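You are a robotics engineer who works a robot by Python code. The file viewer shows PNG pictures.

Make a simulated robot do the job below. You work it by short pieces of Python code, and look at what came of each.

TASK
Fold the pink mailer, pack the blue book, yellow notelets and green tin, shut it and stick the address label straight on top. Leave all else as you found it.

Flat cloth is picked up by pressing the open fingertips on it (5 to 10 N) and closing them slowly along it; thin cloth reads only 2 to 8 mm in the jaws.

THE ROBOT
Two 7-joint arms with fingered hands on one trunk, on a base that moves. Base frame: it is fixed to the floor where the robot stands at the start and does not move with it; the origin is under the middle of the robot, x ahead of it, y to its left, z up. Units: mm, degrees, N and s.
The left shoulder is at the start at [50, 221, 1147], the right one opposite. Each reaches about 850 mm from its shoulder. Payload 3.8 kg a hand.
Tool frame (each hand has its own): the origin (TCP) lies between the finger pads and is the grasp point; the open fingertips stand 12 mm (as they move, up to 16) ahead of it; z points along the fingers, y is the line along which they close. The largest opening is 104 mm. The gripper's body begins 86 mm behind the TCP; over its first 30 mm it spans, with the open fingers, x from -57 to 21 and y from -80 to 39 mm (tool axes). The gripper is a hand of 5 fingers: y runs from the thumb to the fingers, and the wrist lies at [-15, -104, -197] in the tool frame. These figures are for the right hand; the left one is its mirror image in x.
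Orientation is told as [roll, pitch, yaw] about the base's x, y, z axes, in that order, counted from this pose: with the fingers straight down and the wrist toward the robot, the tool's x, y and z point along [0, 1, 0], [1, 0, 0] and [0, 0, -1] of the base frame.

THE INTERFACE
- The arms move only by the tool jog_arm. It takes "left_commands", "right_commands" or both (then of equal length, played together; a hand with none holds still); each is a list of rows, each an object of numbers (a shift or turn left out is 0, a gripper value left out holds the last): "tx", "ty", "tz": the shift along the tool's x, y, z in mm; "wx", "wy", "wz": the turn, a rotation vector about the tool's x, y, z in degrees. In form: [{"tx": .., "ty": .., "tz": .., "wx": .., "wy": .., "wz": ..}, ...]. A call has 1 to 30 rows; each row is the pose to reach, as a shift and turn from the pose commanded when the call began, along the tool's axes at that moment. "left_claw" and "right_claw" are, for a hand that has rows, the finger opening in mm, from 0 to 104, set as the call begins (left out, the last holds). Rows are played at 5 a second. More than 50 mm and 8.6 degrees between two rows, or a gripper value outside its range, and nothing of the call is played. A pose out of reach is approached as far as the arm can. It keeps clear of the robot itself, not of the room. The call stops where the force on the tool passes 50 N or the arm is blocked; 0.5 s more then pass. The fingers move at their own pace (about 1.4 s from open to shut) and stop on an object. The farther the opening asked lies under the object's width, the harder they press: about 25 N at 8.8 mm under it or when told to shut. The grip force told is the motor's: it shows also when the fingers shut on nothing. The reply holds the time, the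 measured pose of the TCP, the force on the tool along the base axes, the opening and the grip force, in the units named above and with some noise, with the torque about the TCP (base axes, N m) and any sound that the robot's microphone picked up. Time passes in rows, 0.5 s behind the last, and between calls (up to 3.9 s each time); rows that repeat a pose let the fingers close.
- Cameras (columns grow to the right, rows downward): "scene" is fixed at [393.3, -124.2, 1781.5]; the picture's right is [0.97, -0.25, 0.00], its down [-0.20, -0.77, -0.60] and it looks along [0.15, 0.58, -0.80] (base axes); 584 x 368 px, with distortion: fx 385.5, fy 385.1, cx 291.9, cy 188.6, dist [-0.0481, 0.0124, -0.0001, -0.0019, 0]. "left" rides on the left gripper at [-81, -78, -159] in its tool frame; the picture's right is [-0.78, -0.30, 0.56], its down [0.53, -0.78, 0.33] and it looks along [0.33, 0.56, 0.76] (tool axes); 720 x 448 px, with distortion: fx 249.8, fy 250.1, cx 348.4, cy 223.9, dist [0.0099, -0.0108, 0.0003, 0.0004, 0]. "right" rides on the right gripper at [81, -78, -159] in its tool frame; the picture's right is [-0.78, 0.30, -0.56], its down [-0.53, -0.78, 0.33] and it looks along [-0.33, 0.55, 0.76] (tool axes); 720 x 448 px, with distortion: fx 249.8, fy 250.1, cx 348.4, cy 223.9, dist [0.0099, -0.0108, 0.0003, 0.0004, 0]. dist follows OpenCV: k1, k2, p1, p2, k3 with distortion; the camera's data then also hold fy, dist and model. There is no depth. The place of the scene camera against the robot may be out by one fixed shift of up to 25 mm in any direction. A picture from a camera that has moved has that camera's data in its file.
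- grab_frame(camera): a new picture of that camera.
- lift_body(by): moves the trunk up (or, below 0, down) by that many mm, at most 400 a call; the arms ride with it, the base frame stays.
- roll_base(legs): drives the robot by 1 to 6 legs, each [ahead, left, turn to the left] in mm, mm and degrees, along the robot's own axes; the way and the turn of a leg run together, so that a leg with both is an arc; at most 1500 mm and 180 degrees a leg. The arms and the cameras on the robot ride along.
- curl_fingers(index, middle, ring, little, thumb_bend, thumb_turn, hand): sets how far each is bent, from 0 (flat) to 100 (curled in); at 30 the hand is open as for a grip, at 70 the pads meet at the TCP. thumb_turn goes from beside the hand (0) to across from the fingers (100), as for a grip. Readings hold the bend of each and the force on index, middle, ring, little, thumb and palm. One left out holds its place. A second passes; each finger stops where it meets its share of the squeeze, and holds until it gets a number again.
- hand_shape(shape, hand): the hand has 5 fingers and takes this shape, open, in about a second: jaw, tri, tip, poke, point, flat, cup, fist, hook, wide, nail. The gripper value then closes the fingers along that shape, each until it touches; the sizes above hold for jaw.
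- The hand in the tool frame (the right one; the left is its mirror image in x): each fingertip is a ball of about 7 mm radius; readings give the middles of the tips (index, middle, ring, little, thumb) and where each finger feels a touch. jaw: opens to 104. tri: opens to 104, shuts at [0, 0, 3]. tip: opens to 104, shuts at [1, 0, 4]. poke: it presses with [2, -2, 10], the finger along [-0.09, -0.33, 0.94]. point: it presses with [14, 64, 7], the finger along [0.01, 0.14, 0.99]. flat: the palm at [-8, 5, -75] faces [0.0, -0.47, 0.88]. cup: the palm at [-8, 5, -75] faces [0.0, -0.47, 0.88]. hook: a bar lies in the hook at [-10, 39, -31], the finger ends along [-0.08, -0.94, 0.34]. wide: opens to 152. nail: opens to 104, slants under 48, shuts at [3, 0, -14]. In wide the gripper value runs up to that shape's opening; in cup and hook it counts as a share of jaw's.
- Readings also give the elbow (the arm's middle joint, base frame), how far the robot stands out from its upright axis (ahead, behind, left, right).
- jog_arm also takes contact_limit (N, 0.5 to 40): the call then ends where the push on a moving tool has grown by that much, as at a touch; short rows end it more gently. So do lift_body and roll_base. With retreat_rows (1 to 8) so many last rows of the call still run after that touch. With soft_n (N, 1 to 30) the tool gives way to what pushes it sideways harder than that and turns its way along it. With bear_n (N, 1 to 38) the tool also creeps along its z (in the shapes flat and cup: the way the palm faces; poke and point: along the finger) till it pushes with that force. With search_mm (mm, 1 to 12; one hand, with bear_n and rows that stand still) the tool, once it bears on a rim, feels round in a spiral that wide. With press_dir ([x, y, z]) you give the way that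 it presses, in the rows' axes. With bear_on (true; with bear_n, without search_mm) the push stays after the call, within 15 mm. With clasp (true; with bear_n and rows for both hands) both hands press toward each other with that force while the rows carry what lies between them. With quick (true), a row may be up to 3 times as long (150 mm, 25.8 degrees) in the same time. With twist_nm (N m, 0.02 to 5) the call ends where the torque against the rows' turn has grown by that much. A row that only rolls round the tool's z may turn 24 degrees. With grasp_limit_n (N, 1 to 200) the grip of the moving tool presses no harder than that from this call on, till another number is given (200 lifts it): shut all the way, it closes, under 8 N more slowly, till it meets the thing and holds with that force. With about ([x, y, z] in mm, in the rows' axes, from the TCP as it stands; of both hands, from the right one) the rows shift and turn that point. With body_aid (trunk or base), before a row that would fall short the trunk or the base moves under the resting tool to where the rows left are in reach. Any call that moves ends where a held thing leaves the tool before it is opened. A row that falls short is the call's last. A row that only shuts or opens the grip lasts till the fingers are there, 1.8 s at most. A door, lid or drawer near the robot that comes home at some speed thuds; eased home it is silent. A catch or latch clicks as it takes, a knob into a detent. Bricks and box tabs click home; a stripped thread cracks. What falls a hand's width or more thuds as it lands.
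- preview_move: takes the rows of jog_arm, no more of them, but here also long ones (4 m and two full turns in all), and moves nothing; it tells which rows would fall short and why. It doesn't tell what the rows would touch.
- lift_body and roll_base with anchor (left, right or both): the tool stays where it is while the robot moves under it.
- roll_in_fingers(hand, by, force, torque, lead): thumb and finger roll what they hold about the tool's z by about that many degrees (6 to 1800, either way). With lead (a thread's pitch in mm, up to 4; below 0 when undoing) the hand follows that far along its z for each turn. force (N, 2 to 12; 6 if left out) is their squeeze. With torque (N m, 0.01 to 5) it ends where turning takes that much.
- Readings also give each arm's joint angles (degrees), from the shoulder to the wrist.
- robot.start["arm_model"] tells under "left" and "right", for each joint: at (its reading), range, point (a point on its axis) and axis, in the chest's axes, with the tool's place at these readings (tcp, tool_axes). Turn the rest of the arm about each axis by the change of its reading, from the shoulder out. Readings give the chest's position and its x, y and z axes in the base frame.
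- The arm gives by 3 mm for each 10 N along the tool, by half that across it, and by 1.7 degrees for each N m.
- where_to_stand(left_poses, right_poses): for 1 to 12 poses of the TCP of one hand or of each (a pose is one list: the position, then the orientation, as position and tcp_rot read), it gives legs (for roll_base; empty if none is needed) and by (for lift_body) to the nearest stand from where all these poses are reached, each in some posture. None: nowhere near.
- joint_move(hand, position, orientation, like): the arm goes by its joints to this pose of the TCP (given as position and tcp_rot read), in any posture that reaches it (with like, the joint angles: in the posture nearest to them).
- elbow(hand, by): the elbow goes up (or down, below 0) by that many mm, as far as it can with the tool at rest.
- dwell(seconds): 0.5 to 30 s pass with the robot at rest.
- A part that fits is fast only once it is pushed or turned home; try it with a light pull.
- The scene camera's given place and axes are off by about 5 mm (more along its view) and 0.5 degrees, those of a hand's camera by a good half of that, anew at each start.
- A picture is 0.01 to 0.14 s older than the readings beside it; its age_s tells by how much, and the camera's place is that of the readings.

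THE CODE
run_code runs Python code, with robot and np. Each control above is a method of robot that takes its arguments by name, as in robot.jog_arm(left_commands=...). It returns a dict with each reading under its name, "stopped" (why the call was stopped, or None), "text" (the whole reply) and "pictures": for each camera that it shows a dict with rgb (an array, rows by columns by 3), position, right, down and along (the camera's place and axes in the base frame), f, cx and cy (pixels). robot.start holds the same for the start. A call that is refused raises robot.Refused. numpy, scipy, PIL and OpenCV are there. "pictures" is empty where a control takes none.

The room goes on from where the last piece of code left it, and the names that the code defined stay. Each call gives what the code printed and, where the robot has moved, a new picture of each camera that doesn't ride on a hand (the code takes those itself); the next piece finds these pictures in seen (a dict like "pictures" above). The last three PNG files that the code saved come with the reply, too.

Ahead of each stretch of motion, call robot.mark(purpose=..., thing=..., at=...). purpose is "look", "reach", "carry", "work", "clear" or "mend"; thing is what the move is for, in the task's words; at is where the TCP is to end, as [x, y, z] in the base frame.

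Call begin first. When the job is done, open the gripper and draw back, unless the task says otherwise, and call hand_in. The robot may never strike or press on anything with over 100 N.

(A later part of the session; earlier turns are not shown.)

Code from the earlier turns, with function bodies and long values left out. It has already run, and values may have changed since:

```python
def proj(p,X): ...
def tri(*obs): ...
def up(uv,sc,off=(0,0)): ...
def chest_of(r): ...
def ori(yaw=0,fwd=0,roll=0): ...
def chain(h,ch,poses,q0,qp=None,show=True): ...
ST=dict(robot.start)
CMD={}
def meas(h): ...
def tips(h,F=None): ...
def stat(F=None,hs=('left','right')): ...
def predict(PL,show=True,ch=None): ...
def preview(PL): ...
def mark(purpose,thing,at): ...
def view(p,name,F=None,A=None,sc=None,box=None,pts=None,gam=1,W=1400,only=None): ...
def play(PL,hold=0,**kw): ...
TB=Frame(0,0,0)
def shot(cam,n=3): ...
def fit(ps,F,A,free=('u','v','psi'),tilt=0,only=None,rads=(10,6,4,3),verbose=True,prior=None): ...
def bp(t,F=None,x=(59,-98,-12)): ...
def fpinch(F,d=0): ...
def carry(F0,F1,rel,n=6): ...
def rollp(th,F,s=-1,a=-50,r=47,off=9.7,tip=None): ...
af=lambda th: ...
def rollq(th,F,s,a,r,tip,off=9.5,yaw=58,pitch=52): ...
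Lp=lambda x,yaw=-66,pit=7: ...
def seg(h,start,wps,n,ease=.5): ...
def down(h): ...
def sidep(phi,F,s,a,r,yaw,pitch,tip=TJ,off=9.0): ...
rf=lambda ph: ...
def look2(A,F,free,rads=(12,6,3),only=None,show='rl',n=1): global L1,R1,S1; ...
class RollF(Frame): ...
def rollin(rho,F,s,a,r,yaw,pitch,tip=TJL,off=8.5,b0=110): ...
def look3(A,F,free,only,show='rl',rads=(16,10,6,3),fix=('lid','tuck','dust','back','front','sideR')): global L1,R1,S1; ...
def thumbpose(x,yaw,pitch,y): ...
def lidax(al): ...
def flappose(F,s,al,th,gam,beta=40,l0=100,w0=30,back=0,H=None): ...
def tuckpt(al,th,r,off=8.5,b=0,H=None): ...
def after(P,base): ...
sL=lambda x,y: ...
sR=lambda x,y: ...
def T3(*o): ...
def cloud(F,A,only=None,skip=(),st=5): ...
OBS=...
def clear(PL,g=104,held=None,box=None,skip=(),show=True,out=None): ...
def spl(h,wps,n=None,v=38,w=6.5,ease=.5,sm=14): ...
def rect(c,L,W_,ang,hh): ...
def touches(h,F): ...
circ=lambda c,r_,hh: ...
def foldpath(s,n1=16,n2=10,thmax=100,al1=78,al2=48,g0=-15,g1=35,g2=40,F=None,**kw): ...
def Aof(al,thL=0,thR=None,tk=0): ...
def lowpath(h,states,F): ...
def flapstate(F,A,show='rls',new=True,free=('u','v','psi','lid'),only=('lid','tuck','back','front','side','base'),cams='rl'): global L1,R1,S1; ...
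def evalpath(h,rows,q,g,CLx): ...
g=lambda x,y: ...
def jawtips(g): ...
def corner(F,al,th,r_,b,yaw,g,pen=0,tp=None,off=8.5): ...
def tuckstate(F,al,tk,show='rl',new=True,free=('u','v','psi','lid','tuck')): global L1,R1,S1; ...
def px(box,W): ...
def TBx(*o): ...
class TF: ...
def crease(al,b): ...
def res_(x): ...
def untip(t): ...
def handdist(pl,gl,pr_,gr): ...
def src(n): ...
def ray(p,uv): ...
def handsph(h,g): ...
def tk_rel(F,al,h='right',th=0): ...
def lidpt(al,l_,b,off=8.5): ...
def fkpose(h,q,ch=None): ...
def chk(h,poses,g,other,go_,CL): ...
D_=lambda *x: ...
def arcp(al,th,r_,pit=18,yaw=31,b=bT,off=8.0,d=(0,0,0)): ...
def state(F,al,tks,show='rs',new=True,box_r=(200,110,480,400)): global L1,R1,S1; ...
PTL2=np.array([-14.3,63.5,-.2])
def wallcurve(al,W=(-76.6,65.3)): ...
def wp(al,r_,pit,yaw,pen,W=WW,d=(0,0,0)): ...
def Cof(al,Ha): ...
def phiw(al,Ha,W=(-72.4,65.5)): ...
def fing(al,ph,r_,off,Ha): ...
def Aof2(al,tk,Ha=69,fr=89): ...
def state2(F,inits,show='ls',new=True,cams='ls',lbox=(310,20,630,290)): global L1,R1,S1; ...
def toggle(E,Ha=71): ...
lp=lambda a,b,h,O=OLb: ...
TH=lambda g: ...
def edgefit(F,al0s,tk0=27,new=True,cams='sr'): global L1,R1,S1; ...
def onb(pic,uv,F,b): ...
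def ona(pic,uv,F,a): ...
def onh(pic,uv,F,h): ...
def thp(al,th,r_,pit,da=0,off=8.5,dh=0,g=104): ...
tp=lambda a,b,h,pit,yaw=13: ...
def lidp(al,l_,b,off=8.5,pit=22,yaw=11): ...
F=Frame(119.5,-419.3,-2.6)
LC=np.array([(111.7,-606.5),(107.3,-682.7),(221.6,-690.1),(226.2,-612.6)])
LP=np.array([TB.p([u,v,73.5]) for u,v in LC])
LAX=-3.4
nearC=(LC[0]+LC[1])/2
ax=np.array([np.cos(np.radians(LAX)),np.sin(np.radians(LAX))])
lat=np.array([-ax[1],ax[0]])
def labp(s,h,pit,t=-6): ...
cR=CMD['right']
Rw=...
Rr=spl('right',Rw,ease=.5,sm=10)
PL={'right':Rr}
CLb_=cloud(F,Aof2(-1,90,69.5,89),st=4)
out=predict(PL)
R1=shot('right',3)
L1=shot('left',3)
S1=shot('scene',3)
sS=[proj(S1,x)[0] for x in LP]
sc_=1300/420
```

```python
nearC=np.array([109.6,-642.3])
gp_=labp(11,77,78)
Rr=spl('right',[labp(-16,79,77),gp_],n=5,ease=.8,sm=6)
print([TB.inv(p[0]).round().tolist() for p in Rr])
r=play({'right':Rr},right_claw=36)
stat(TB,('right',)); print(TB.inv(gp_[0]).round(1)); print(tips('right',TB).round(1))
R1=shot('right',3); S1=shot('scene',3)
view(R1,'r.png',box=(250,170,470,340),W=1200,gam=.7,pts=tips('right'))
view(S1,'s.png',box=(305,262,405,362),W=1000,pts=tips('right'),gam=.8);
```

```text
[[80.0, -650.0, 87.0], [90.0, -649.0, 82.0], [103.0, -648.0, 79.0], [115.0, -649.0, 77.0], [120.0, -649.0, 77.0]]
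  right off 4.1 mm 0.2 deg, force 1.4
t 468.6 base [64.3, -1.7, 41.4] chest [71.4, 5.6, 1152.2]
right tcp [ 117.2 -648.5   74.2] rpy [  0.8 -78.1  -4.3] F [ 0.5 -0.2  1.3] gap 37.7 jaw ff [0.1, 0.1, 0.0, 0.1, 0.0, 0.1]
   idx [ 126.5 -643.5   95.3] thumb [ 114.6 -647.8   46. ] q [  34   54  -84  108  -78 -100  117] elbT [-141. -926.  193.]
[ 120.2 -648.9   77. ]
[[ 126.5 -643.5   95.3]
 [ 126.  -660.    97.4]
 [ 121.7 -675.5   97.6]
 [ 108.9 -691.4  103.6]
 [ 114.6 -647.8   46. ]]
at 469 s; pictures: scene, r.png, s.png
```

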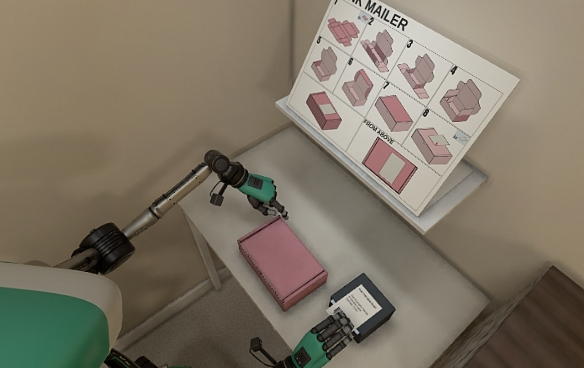

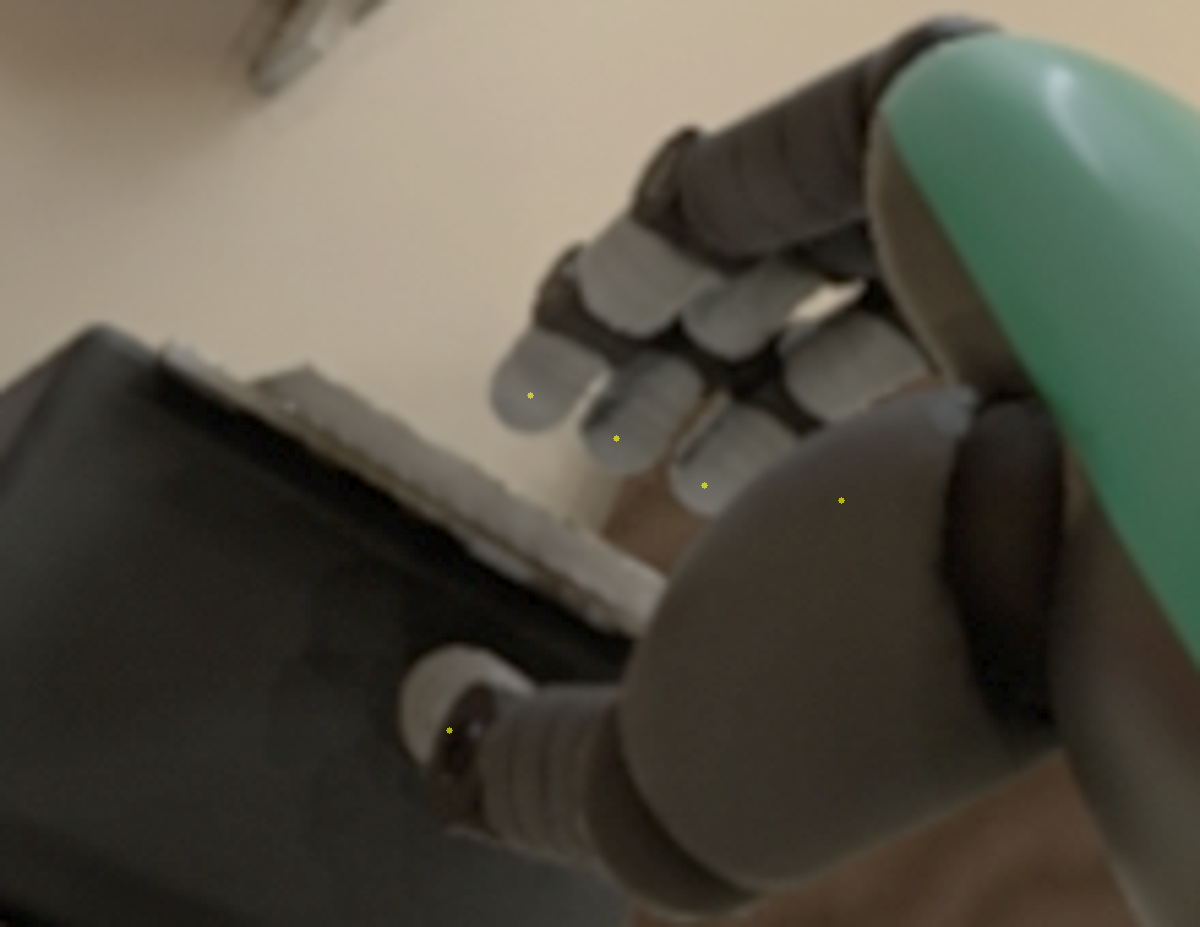

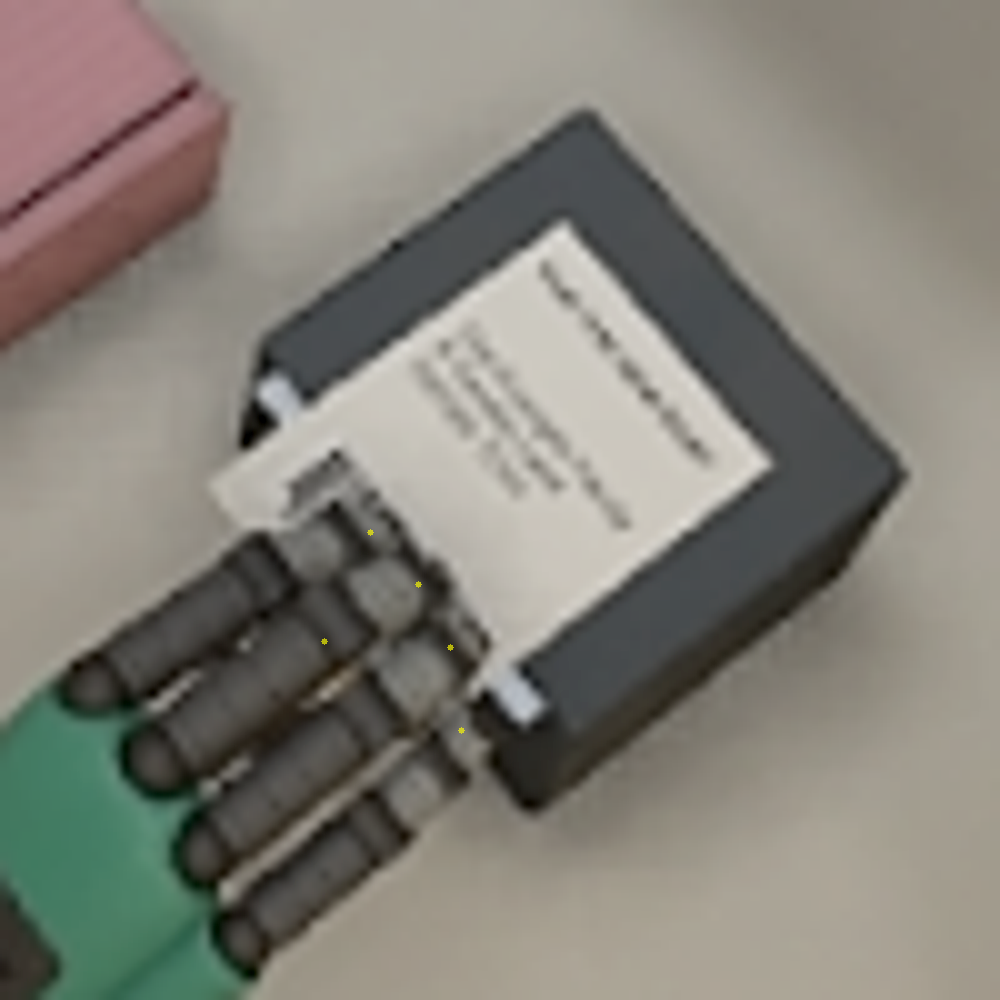

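```python
sc_=1200/220
for uv in ((308,367),(520,497),(660,577)): print(ona(R1,up(uv,sc_,(250,170)),TB,110))
cR=CMD['right']; mR=meas('right'); print(TB.inv(cR[0]).round(1))
tgt_=labp(11.5,76.6,78); g1=(cR[0]+(tgt_[0]-mR[0]),tgt_[1])
mark('reach','address label',tgt_[0])
r=play({'right':[g1]*3},right_claw=0,grasp_limit_n=12)
stat(TB,('right',)); touches('right',TB); print(ST['right_gripper_force'])
R1=shot('right',3); S1=shot('scene',3)
view(R1,'r.png',box=(250,170,470,340),W=1200,gam=.7,pts=tips('right'))
view(S1,'s.png',box=(305,262,405,362),W=1000,pts=LP,gam=.8);
```

```text
(array([ 110. , -605.8,   75.7]), np.float64(0.29))
(array([ 110. , -640.5,   76.4]), np.float64(0.29))
(array([ 110. , -666.2,   77.6]), np.float64(0.3))
[ 117.2 -648.5   74.2]
  right off 2.2 mm 0.2 deg, force 1.1
t 469.7 base [64.2, -1.7, 41.4] chest [71.4, 5.6, 1152.2]
right tcp [ 122.3 -647.8   77.5] rpy [  0.8 -78.   -4.3] F [0.2 0.  1.1] gap 9.6 jaw ff [0.1, 0.0, 0.0, 0.0, 0.1, 0.0]
   idx [ 128.3 -642.1   86.5] thumb [ 121.6 -647.7   63.3] q [  35   54  -84  108  -77 -100  117] elbT [-138. -923.  194.]
tcp [ 122.3 -647.8   77.5]
0.0
at 470 s; pictures: scene, r.png, s.png
```

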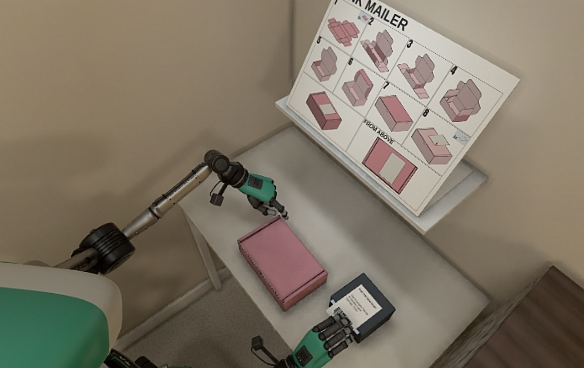

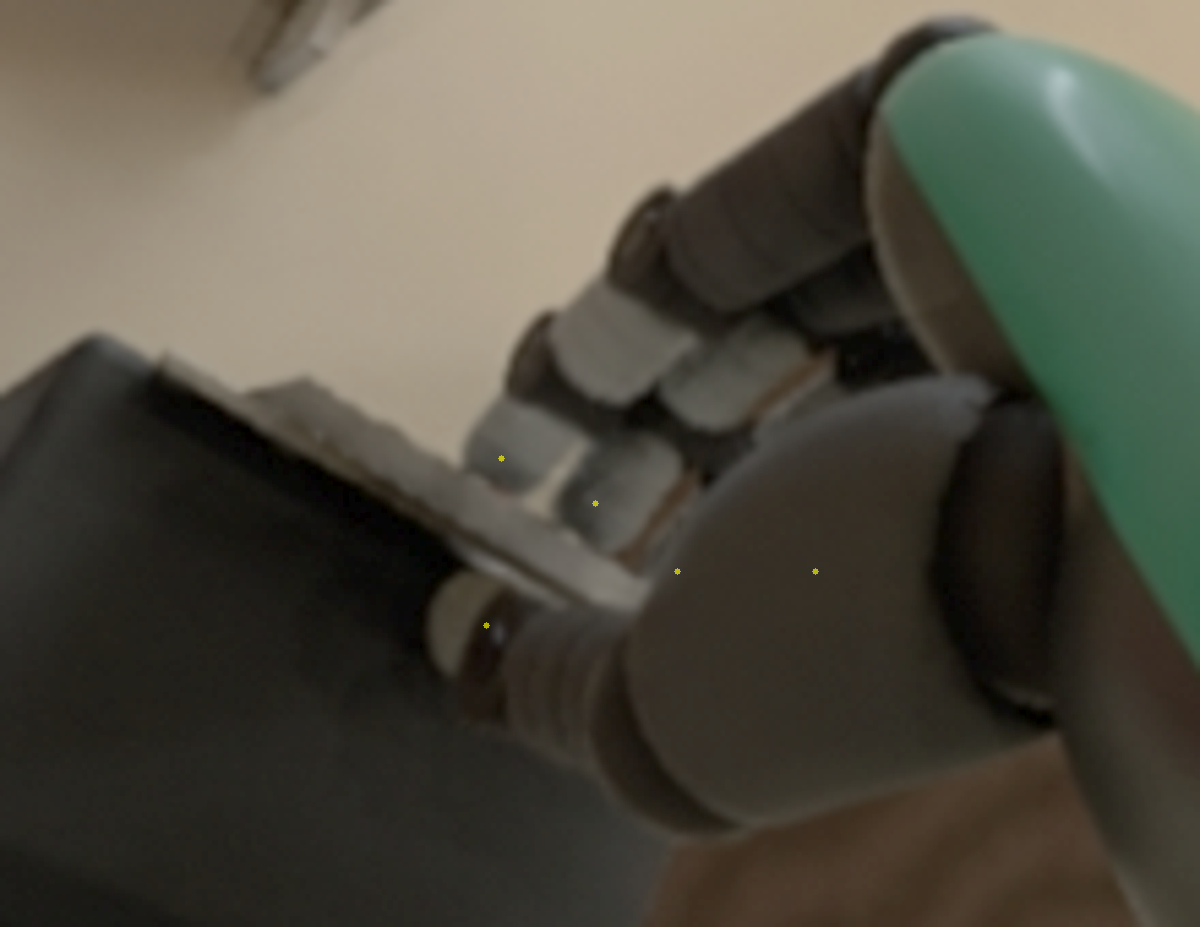

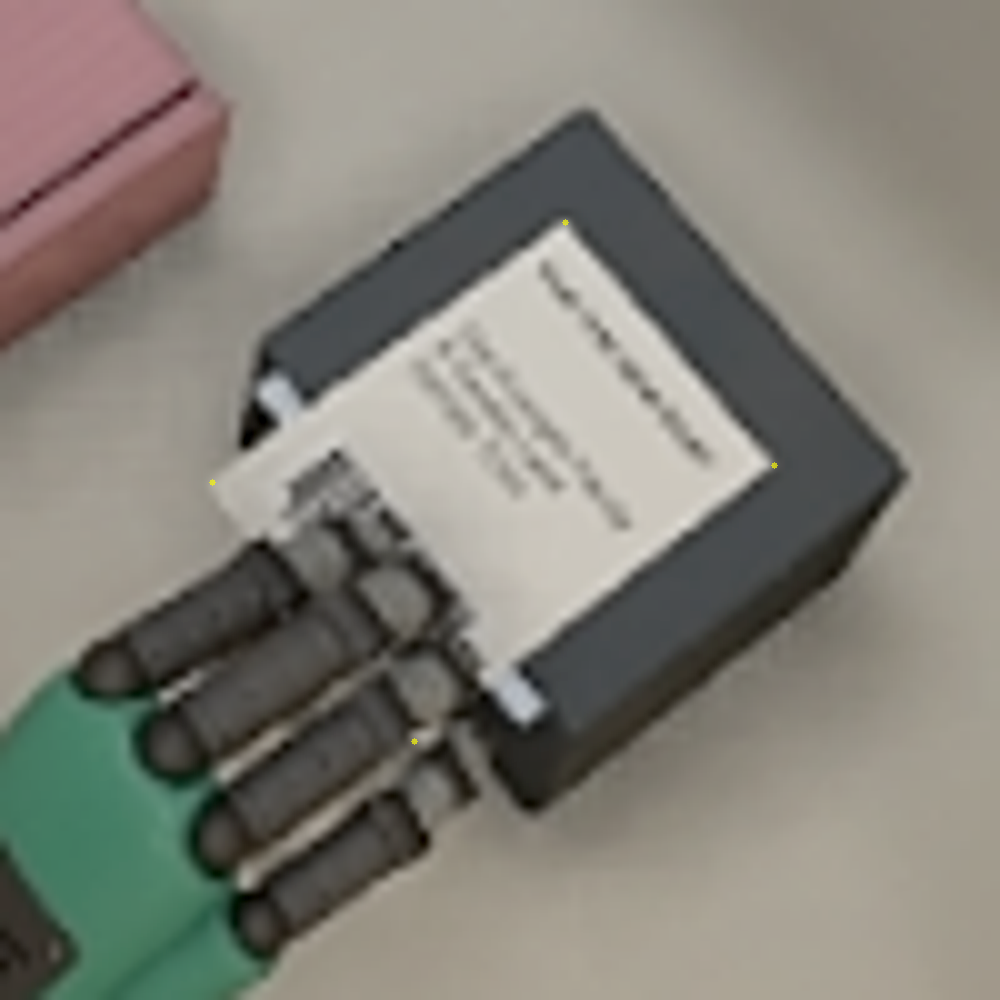

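```python
r=play({'right':[CMD['right']]},right_claw=0)
stat(TB,('right',)); touches('right',TB); print(ST['right_gripper_force'],ST['right_fingertips'])
R1=shot('right',3); S1=shot('scene',3)
view(R1,'r.png',box=(250,170,470,340),W=1200,gam=.7,pts=tips('right'))
view(S1,'s.png',box=(305,262,405,362),W=1000,pts=LP,gam=.8);
```

```text
right off 2.5 mm 0.2 deg, force 1.5
t 470.5 base [64.2, -1.7, 41.4] chest [71.2, 5.6, 1152.2]
right tcp [ 122.4 -647.9   78. ] rpy [  0.8 -78.1  -4.3] F [ 0.  -0.2  1.5] gap 0.0 jaw ff [7.1, 2.3, 0.2, 0.0, 6.4, 0.0]
   idx [ 127.7 -642.3   81.2] thumb [ 123.4 -648.2   69.8] q [  35   54  -84  108  -77 -100  117] elbT [-139. -924.  195.]
tcp [ 122.4 -647.9   78. ]
[ 128.7 -642.5   75.2] [-0.2 -5.6  2.2] 7.1
[ 126.5 -658.8   75.9] [ 0.7 -6.4  1.1] 2.3
[ 124.3 -648.2   74.9] [ 0.1  5.2 -0.2] 6.4
11.5 [[5.9, 4.1, 4.2], [-11.4, 5.4, 4.0], [-27.3, 5.3, 0.2], [-43.3, 2.3, -12.2], [-0.3, -7.8, 2.7]]
at 470 s; pictures: scene, r.png, s.png
```

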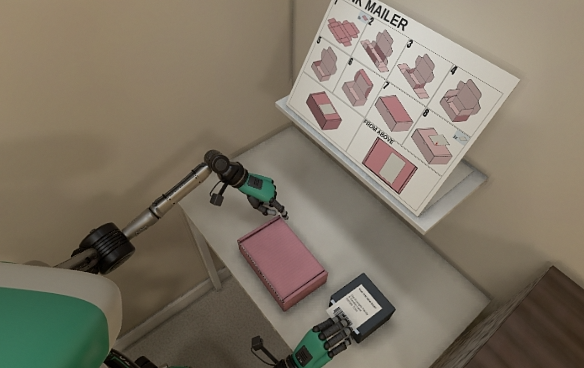

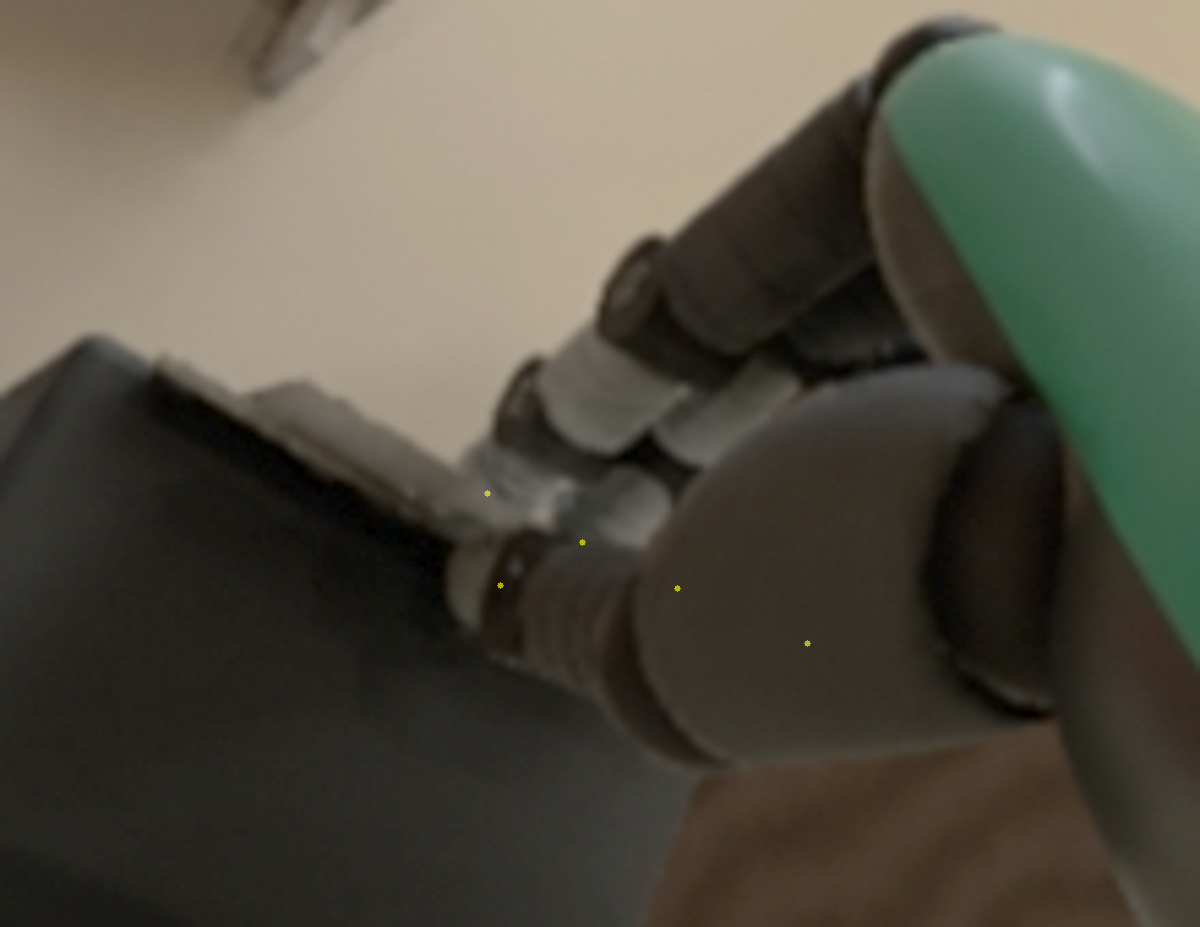

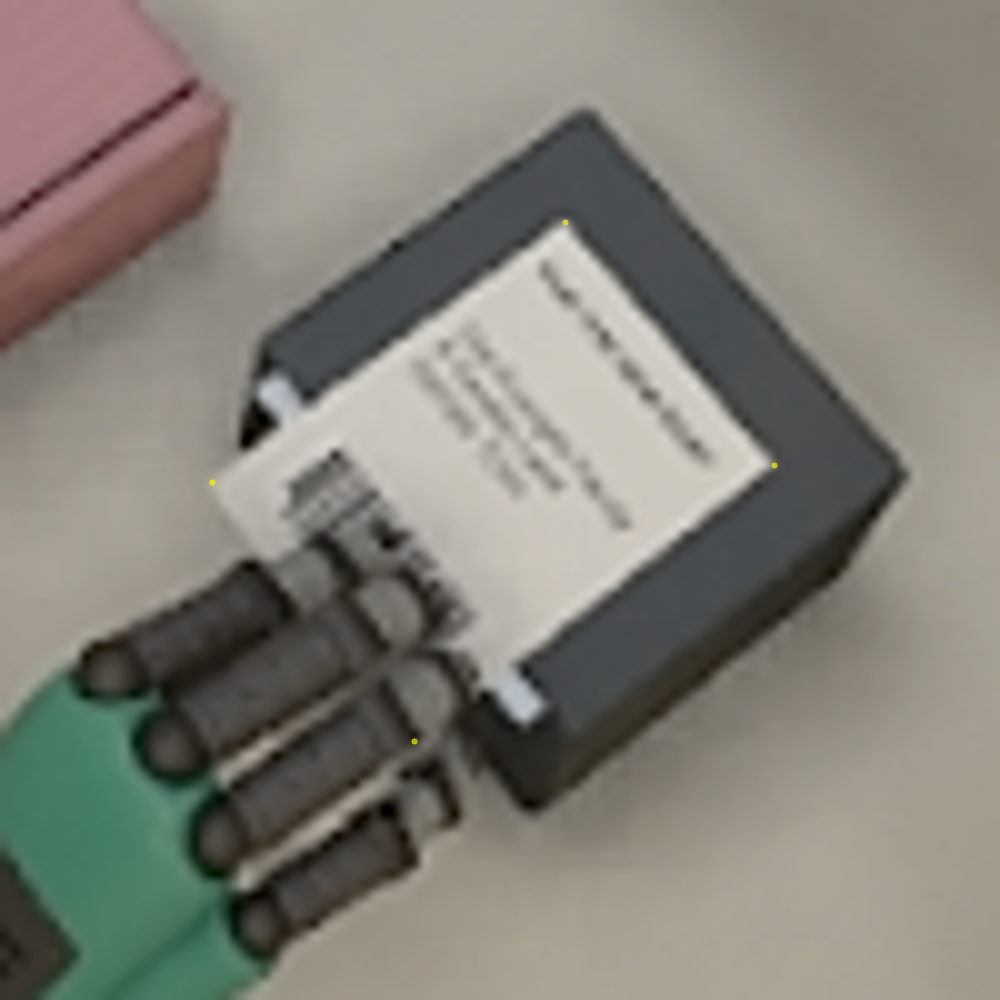

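```python
cR=CMD['right']
ps=[(cR[0]+TB.R@np.array(d,float),cR[1]) for d in ((-1,0,3),(-3,0,7),(-5,0,12),(-7,0,17))]
mark('carry','address label',F.p([-46,-20,100]))
r=play({'right':ps},contact_limit=7); print(r['stopped'])
stat(TB,('right',)); touches('right',TB)
R1=shot('right',3); S1=shot('scene',3)
view(R1,'r.png',box=(230,150,470,340),W=1200,gam=.7,pts=tips('right'))
view(S1,'s.png',box=(305,262,405,362),W=1000,pts=LP,gam=.8);
```

```text
right off 3.2 mm 0.2 deg, force 0.9
None
t 472.4 base [64.3, -1.7, 41.4] chest [71.3, 5.5, 1152.2]
right tcp [ 115.8 -648.1   95.9] rpy [  0.8 -78.   -4.3] F [-0.2  0.8 -0.3] gap 0.0 jaw ff [6.4, 2.6, 0.0, 0.0, 8.1, 0.1]
   idx [ 121.4 -641.5   96.9] thumb [ 116.7 -647.4   88.1] q [  35   56  -83  113  -77 -100  114] elbT [-140. -931.  202.]
tcp [ 115.8 -648.1   95.9]
[ 119.3 -643.5   93.2] [-2.1 -4.  -1.2] 6.4
[ 117.9 -656.    95.3] [ 3.3 -3.9 -1.6] 2.6
[ 118.1 -646.8   93.2] [0.7 5.2 0.3] 8.1
at 472 s; pictures: scene, r.png, s.png
```

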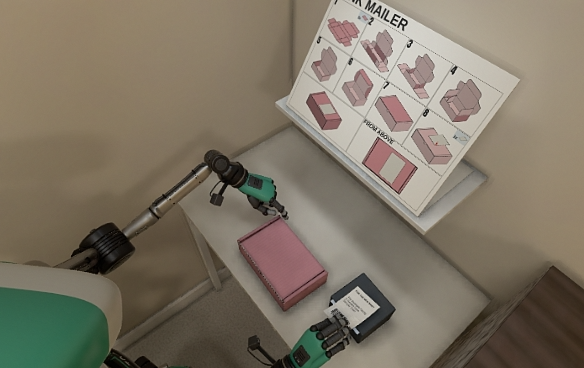

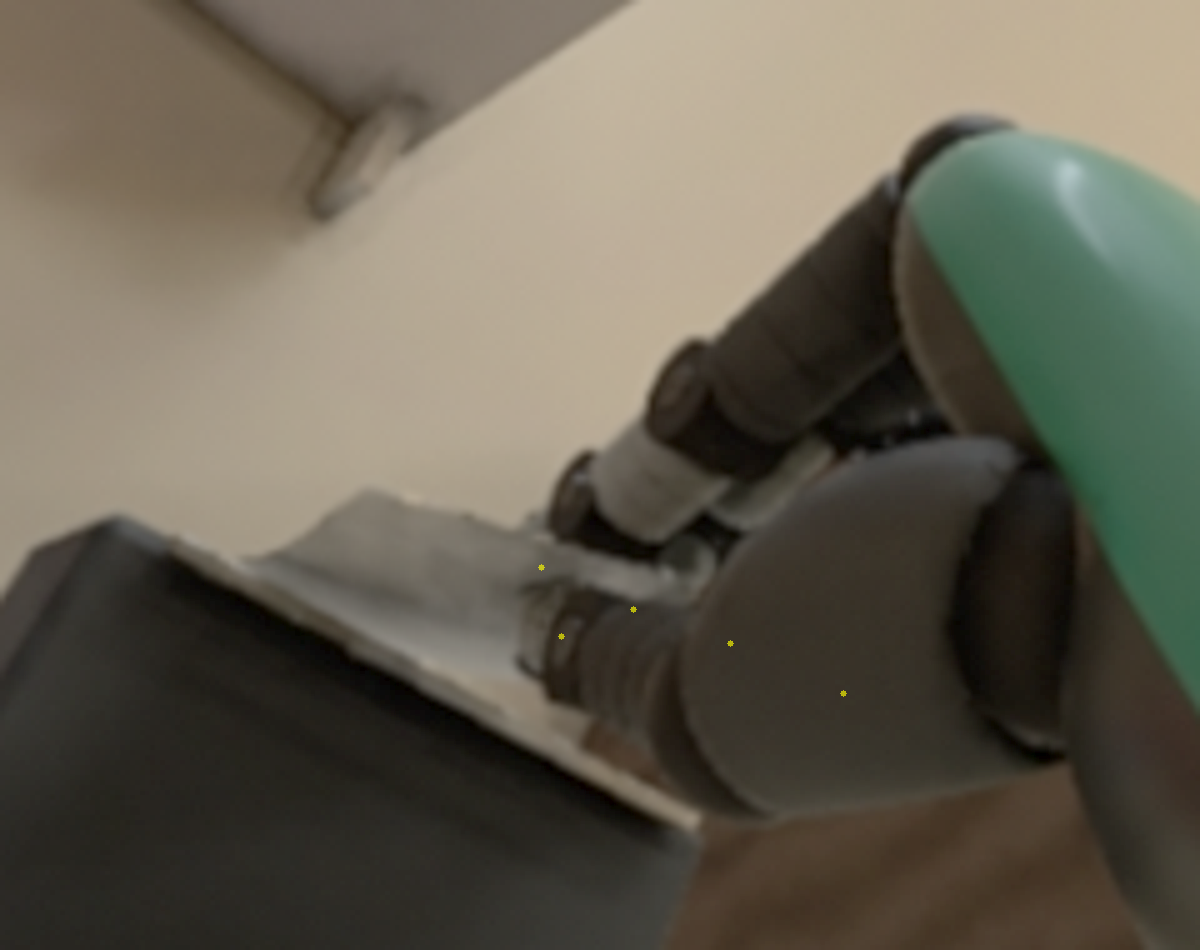

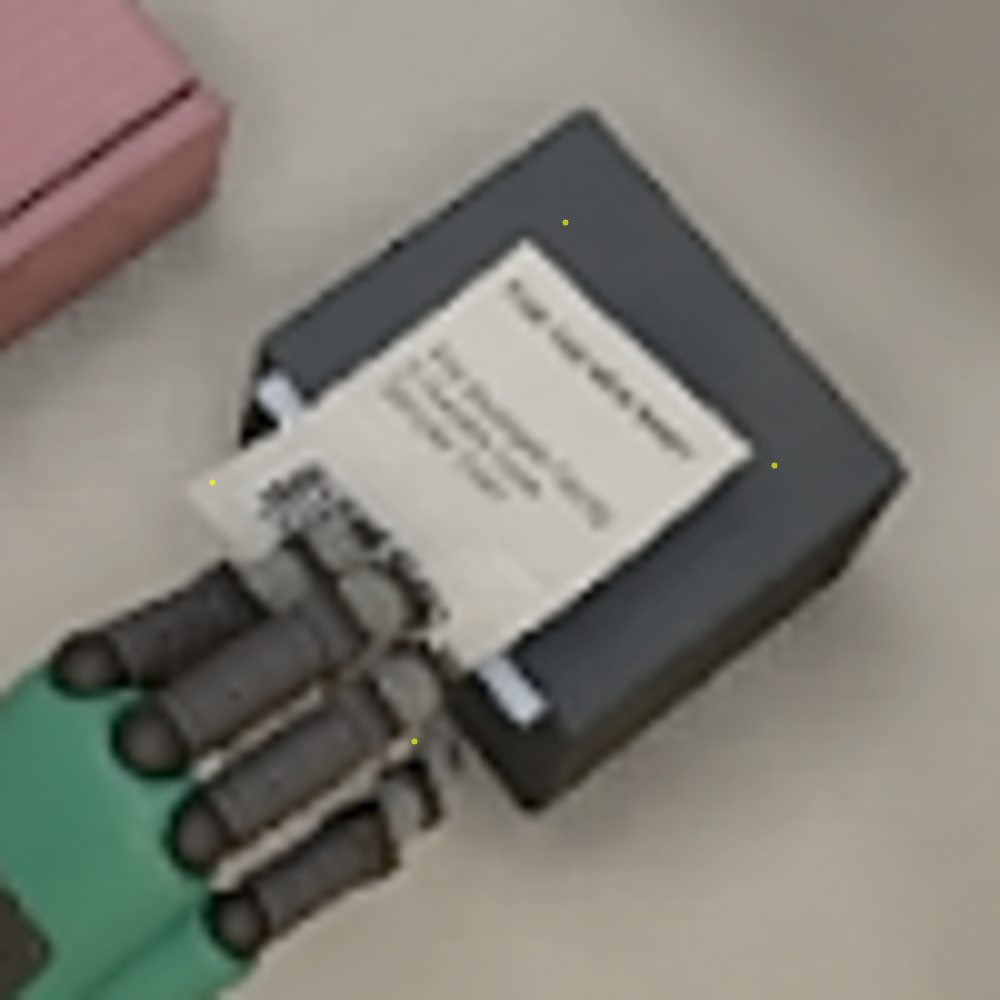

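```python
L1=shot('left',3)
F2,A2,Ft=fit([S1,L1],F,Aof2(-1.3,90,69.5,89.5),('u','v','psi'),rads=(4,3,2),only=('lid','back','front','side','base'))
FS,_,_=fit([S1],F,Aof2(-1.3,90,69.5,89.5),('u','v','psi'),rads=(4,3,2),only=('lid','back','front','side','base'))
F=F2; cR=CMD['right']; cL=CMD['left']
Rw=[(cR[0]+TB.R@np.array([-6,0,55.]),cR[1]),TB.pose([95,-590,182],ori(-3,78)),F.pose([-48,-26,178],ori(0,78))]
Rr=spl('right',Rw,ease=.6,v=32)
Lr=spl('left',[(cL[0]+F.R@np.array([4,0,30.]),cL[1]),F.pose([72,88,112],ori(-42,6),PTL2),F.pose([58,66,125],ori(-42,8),PTL2)],n=len(Rr),sm=8)
PL={'left':Lr,'right':Rr}; out=predict(PL); print([(int(q[3]),int(q[5])) for q in out['right'][0]]); print([handdist(a,'pt',b,0) for a,b in zip(Lr,Rr)]); print(preview(PL))
print([TB.inv(p[0]).round().tolist() for p in Rr])
chain('left',chest_of(ST),[('press',F.pose([42,-20,73],ori(-42,10),PTL2)),('n',F.pose([-45,-20,73],ori(-42,10),PTL2))],out['left'][0][-1]);
```

```text
{'u': 119.2, 'v': -419.0, 'psi': -2.0} n [304, 232] med 0.50
{'u': 118.9, 'v': -419.4, 'psi': -2.7} n [306] med 0.25
pred left 11 rows; err 0.0 q [ 49  16 -22  83  57 -81 -36] elb [-244. -194.  173.] elb v -202.0 -193.0 wr v max -179.0 wr [  61. -199.  297.]
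pred right 11 rows; err 0.0 q [  43   23  -83  108  -78 -100   85] elb [-108. -777.  139.] elb v -942.0 -777.0 wr v max -451.0 wr [-145. -451.  117.]
[(115, -99), (119, -99), (122, -99), (124, -99), (125, -99), (123, -99), (120, -99), (116, -100), (113, -100), (110, -100), (108, -100)]
[np.float64(285.0), np.float64(278.0), np.float64(268.0), np.float64(251.0), np.float64(227.0), np.float64(202.0), np.float64(179.0), np.float64(160.0), np.float64(144.0), np.float64(126.0), np.float64(110.0)]
preview: ['every row is in reach']
True
[[114.0, -648.0, 110.0], [112.0, -646.0, 129.0], [108.0, -638.0, 149.0], [103.0, -619.0, 165.0], [96.0, -592.0, 177.0], [90.0, -562.0, 181.0], [85.0, -531.0, 180.0], [80.0, -503.0, 180.0], [76.0, -478.0, 179.0], [73.0, -457.0, 178.0], [70.0, -443.0, 178.0]]
press      [ 39  12 -28  91  49 -72 -31] err 0/0 elb [-271. -227.  135.] wr [  37. -281.  238.]
n          [ 25  20 -25 112  49 -75 -25] err 0/0 elb [-345. -205.  110.] wr [ -50. -278.  238.]
at 472 s; pictures: scene
```

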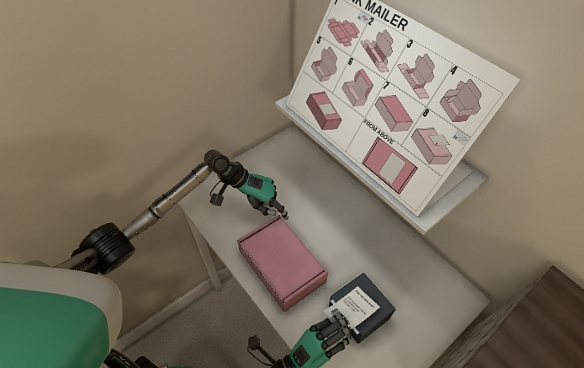

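```python
mark('carry','address label',F.p([-48,-22,100]))
r=play(PL); print(r['stopped'])
stat(F); touches('right',F)
R1=shot('right',3); S1=shot('scene',3); L1=shot('left',3)
view(R1,'r.png',box=(200,130,500,400),W=1100,gam=.7,pts=tips('right'))
view(L1,'l.png',W=1400,gam=.8)
view(S1,'s.png',box=(215,185,355,325),W=1100,gam=.8);
```

```text
left off 1.9 mm 0.5 deg, force 0.7
  right off 2.4 mm 0.3 deg, force 0.4
None
t 475.0 base [64.2, -1.7, 41.4] chest [71.1, 5.8, 1152.3]
left tcp [ 21.3 117.7 117.6] rpy [ -0.4  -7.8 -41.8] F [ 0.5 -0.   0.4] gap 96.0 point ff [0.0, 0.0, 0.0, 0.1, 0.0, 0.1]
   idx [ 57.8  65.8 126.3] thumb [ 30.4  87.5 148.6] q [ 50  16 -22  83  56 -81 -35] elbT [-245. -193.  172.]
right tcp [-50.1 -26.2 176.9] rpy [ -0.9 -78.2   0.8] F [0.3 0.2 0.2] gap 0.0 jaw ff [6.4, 2.1, 0.1, 0.1, 7.7, 0.0]
   idx [-44.9 -19.3 177.8] thumb [-49.1 -25.5 169.1] q [ 40  22 -80 108 -81 -98  84] elbT [-119. -779.  132.]
tcp [-50.1 -26.2 176.9]
[-47.2 -22.8 173.3] [-3.5 -4.9 -1.4] 6.4
[-46.3 -33.  176. ] [ 4.3 -4.  -0.4] 2.1
[-47.8 -25.6 174. ] [-0.1  5.   0.3] 7.7
at 475 s; pictures: scene, r.png, l.png, s.png
```

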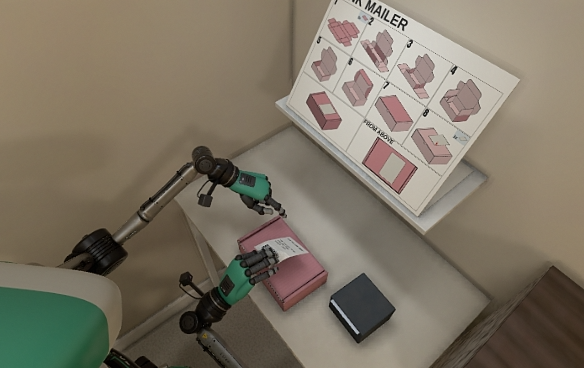

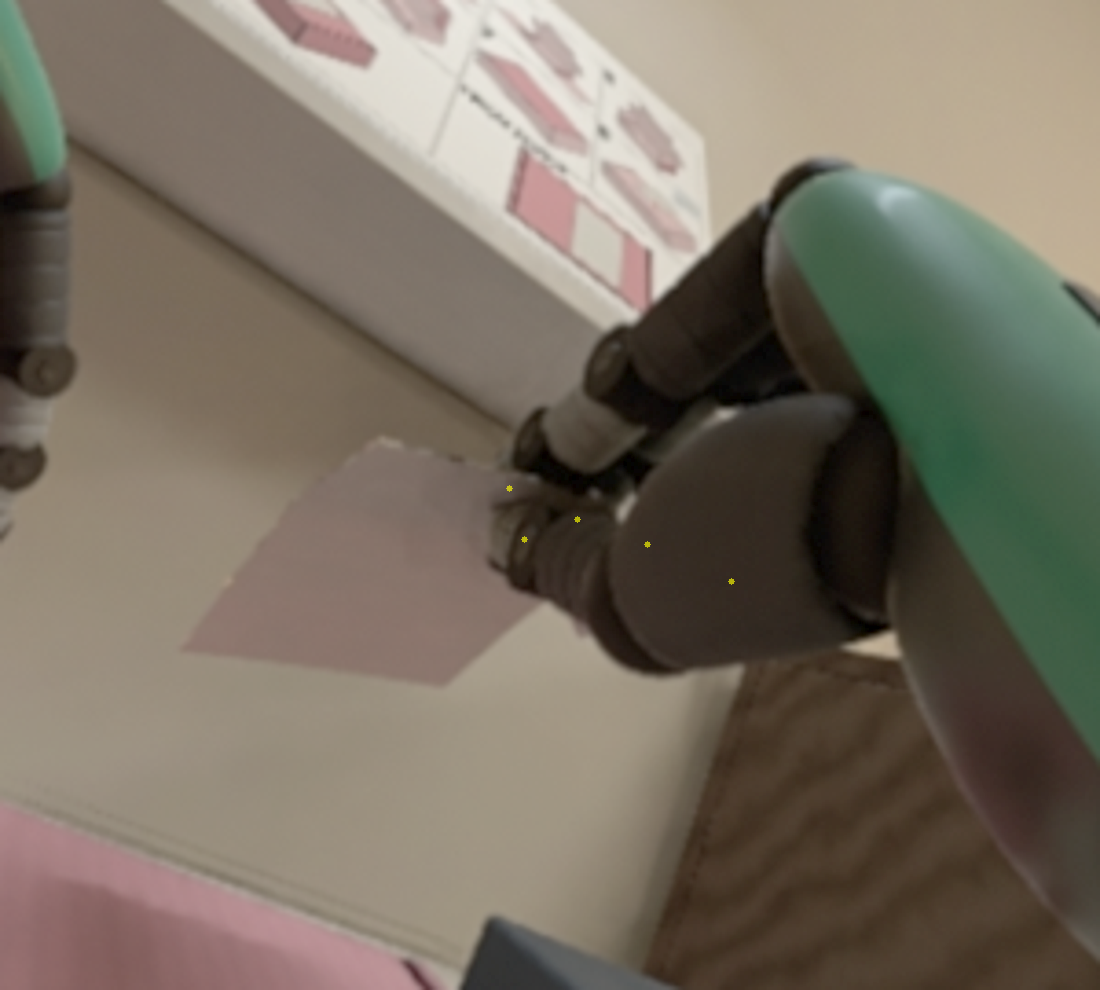

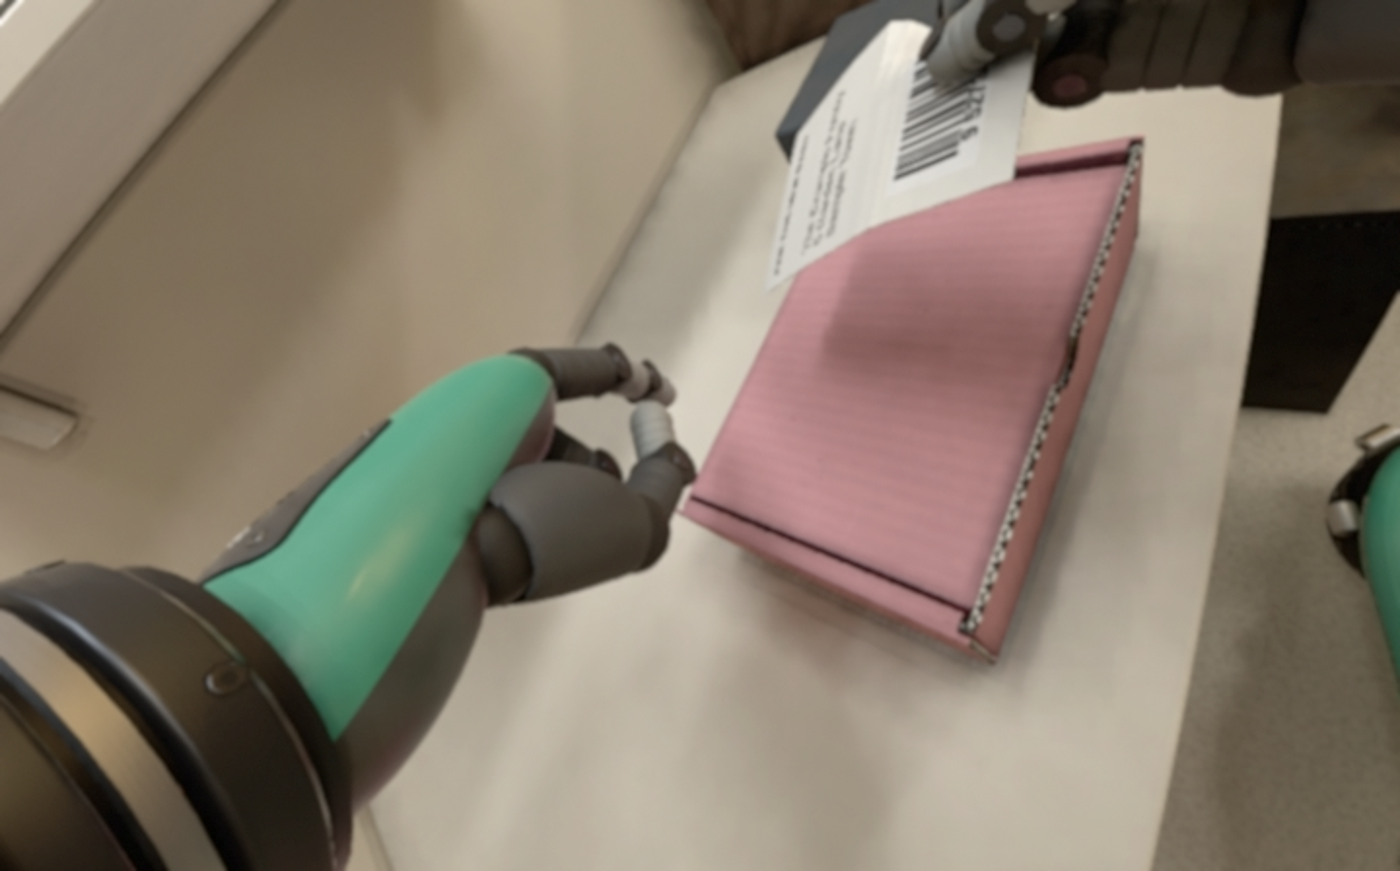

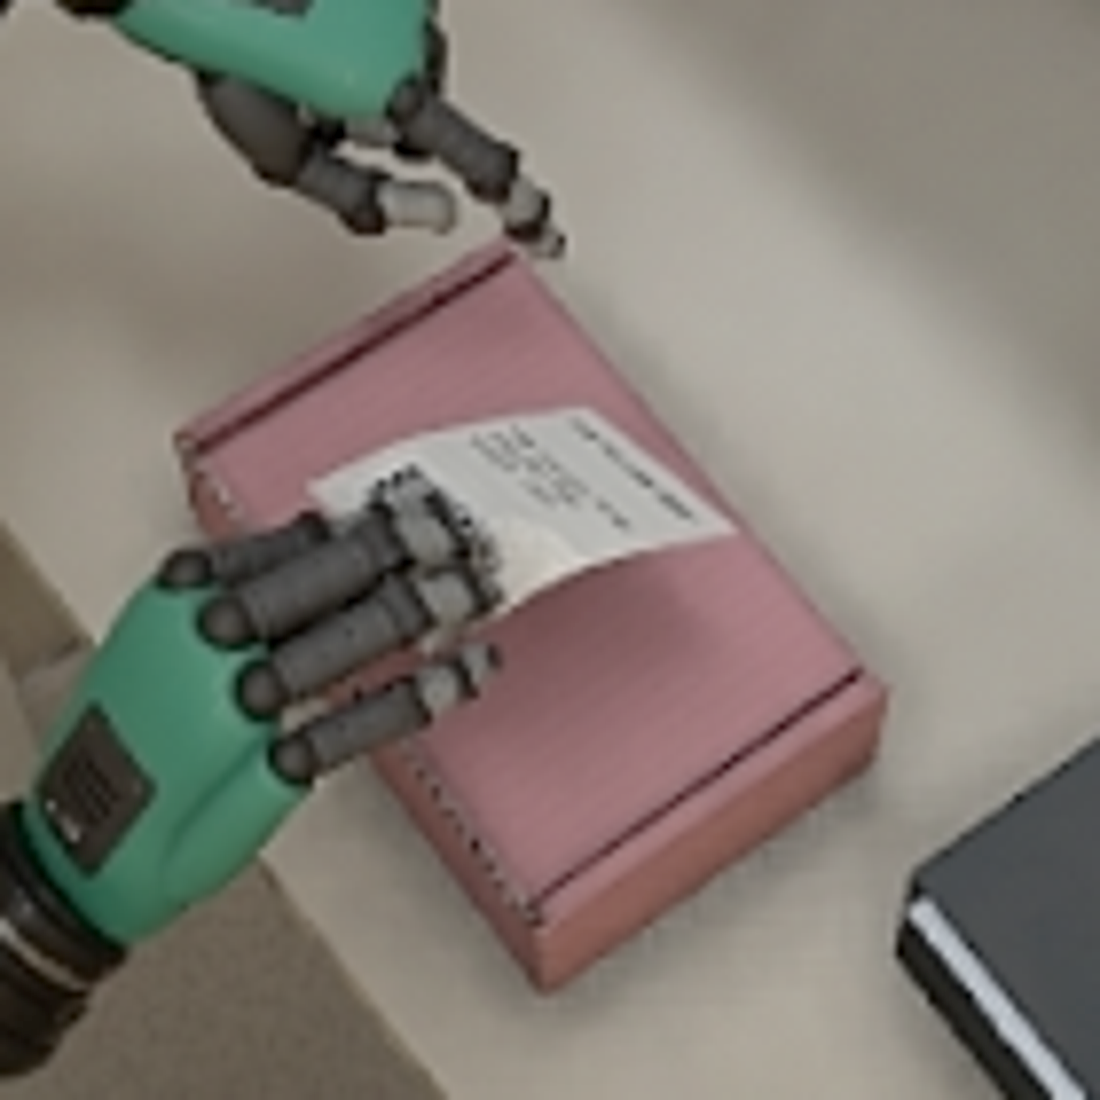

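```python
view(L1,'l.png',box=(380,0,560,160),W=1100,gam=.9)
view(R1,'r.png',box=(235,230,385,330),W=1200,gam=.6)
view(S1,'s.png',box=(245,228,320,278),W=1200,gam=.9)
uR=lambda x,y:up((x,y),1100/300,(200,130)); uL=lambda x,y:up((x,y),1400/720); uS=lambda x,y:up((x,y),1100/140,(215,185))
for n_,ob in (('FL',((R1,uR(183,650)),(L1,uL(767,290)),(S1,uS(585,408)))),('FR',((R1,uR(443,686)),(S1,uS(738,533)))),('NL',((R1,uR(380,440)),(L1,uL(1013,180)),(S1,uS(308,483)))),('BL',((L1,uL(870,228)),(S1,uS(420,435)))),('BR',((L1,uL(892,22)),(S1,uS(585,567))))):
    X,e=tri(*ob); print(n_,F.inv(X).round(1),e)
```

```text
FL [ 32.7   9.1 118.8] [0.3, 0.7, 0.5]
FR [ 38.8 -64.  138.8] [0.8, 0.8]
NL [-67.9  17.3 166.4] [0.6, 1.0, 0.9]
BL [-28.1  15.6 154.5] [1.6, 1.6]
BR [-15.9 -57.7 170.1] [0.7, 0.7]
at 475 s; pictures: l.png, r.png, s.png
```

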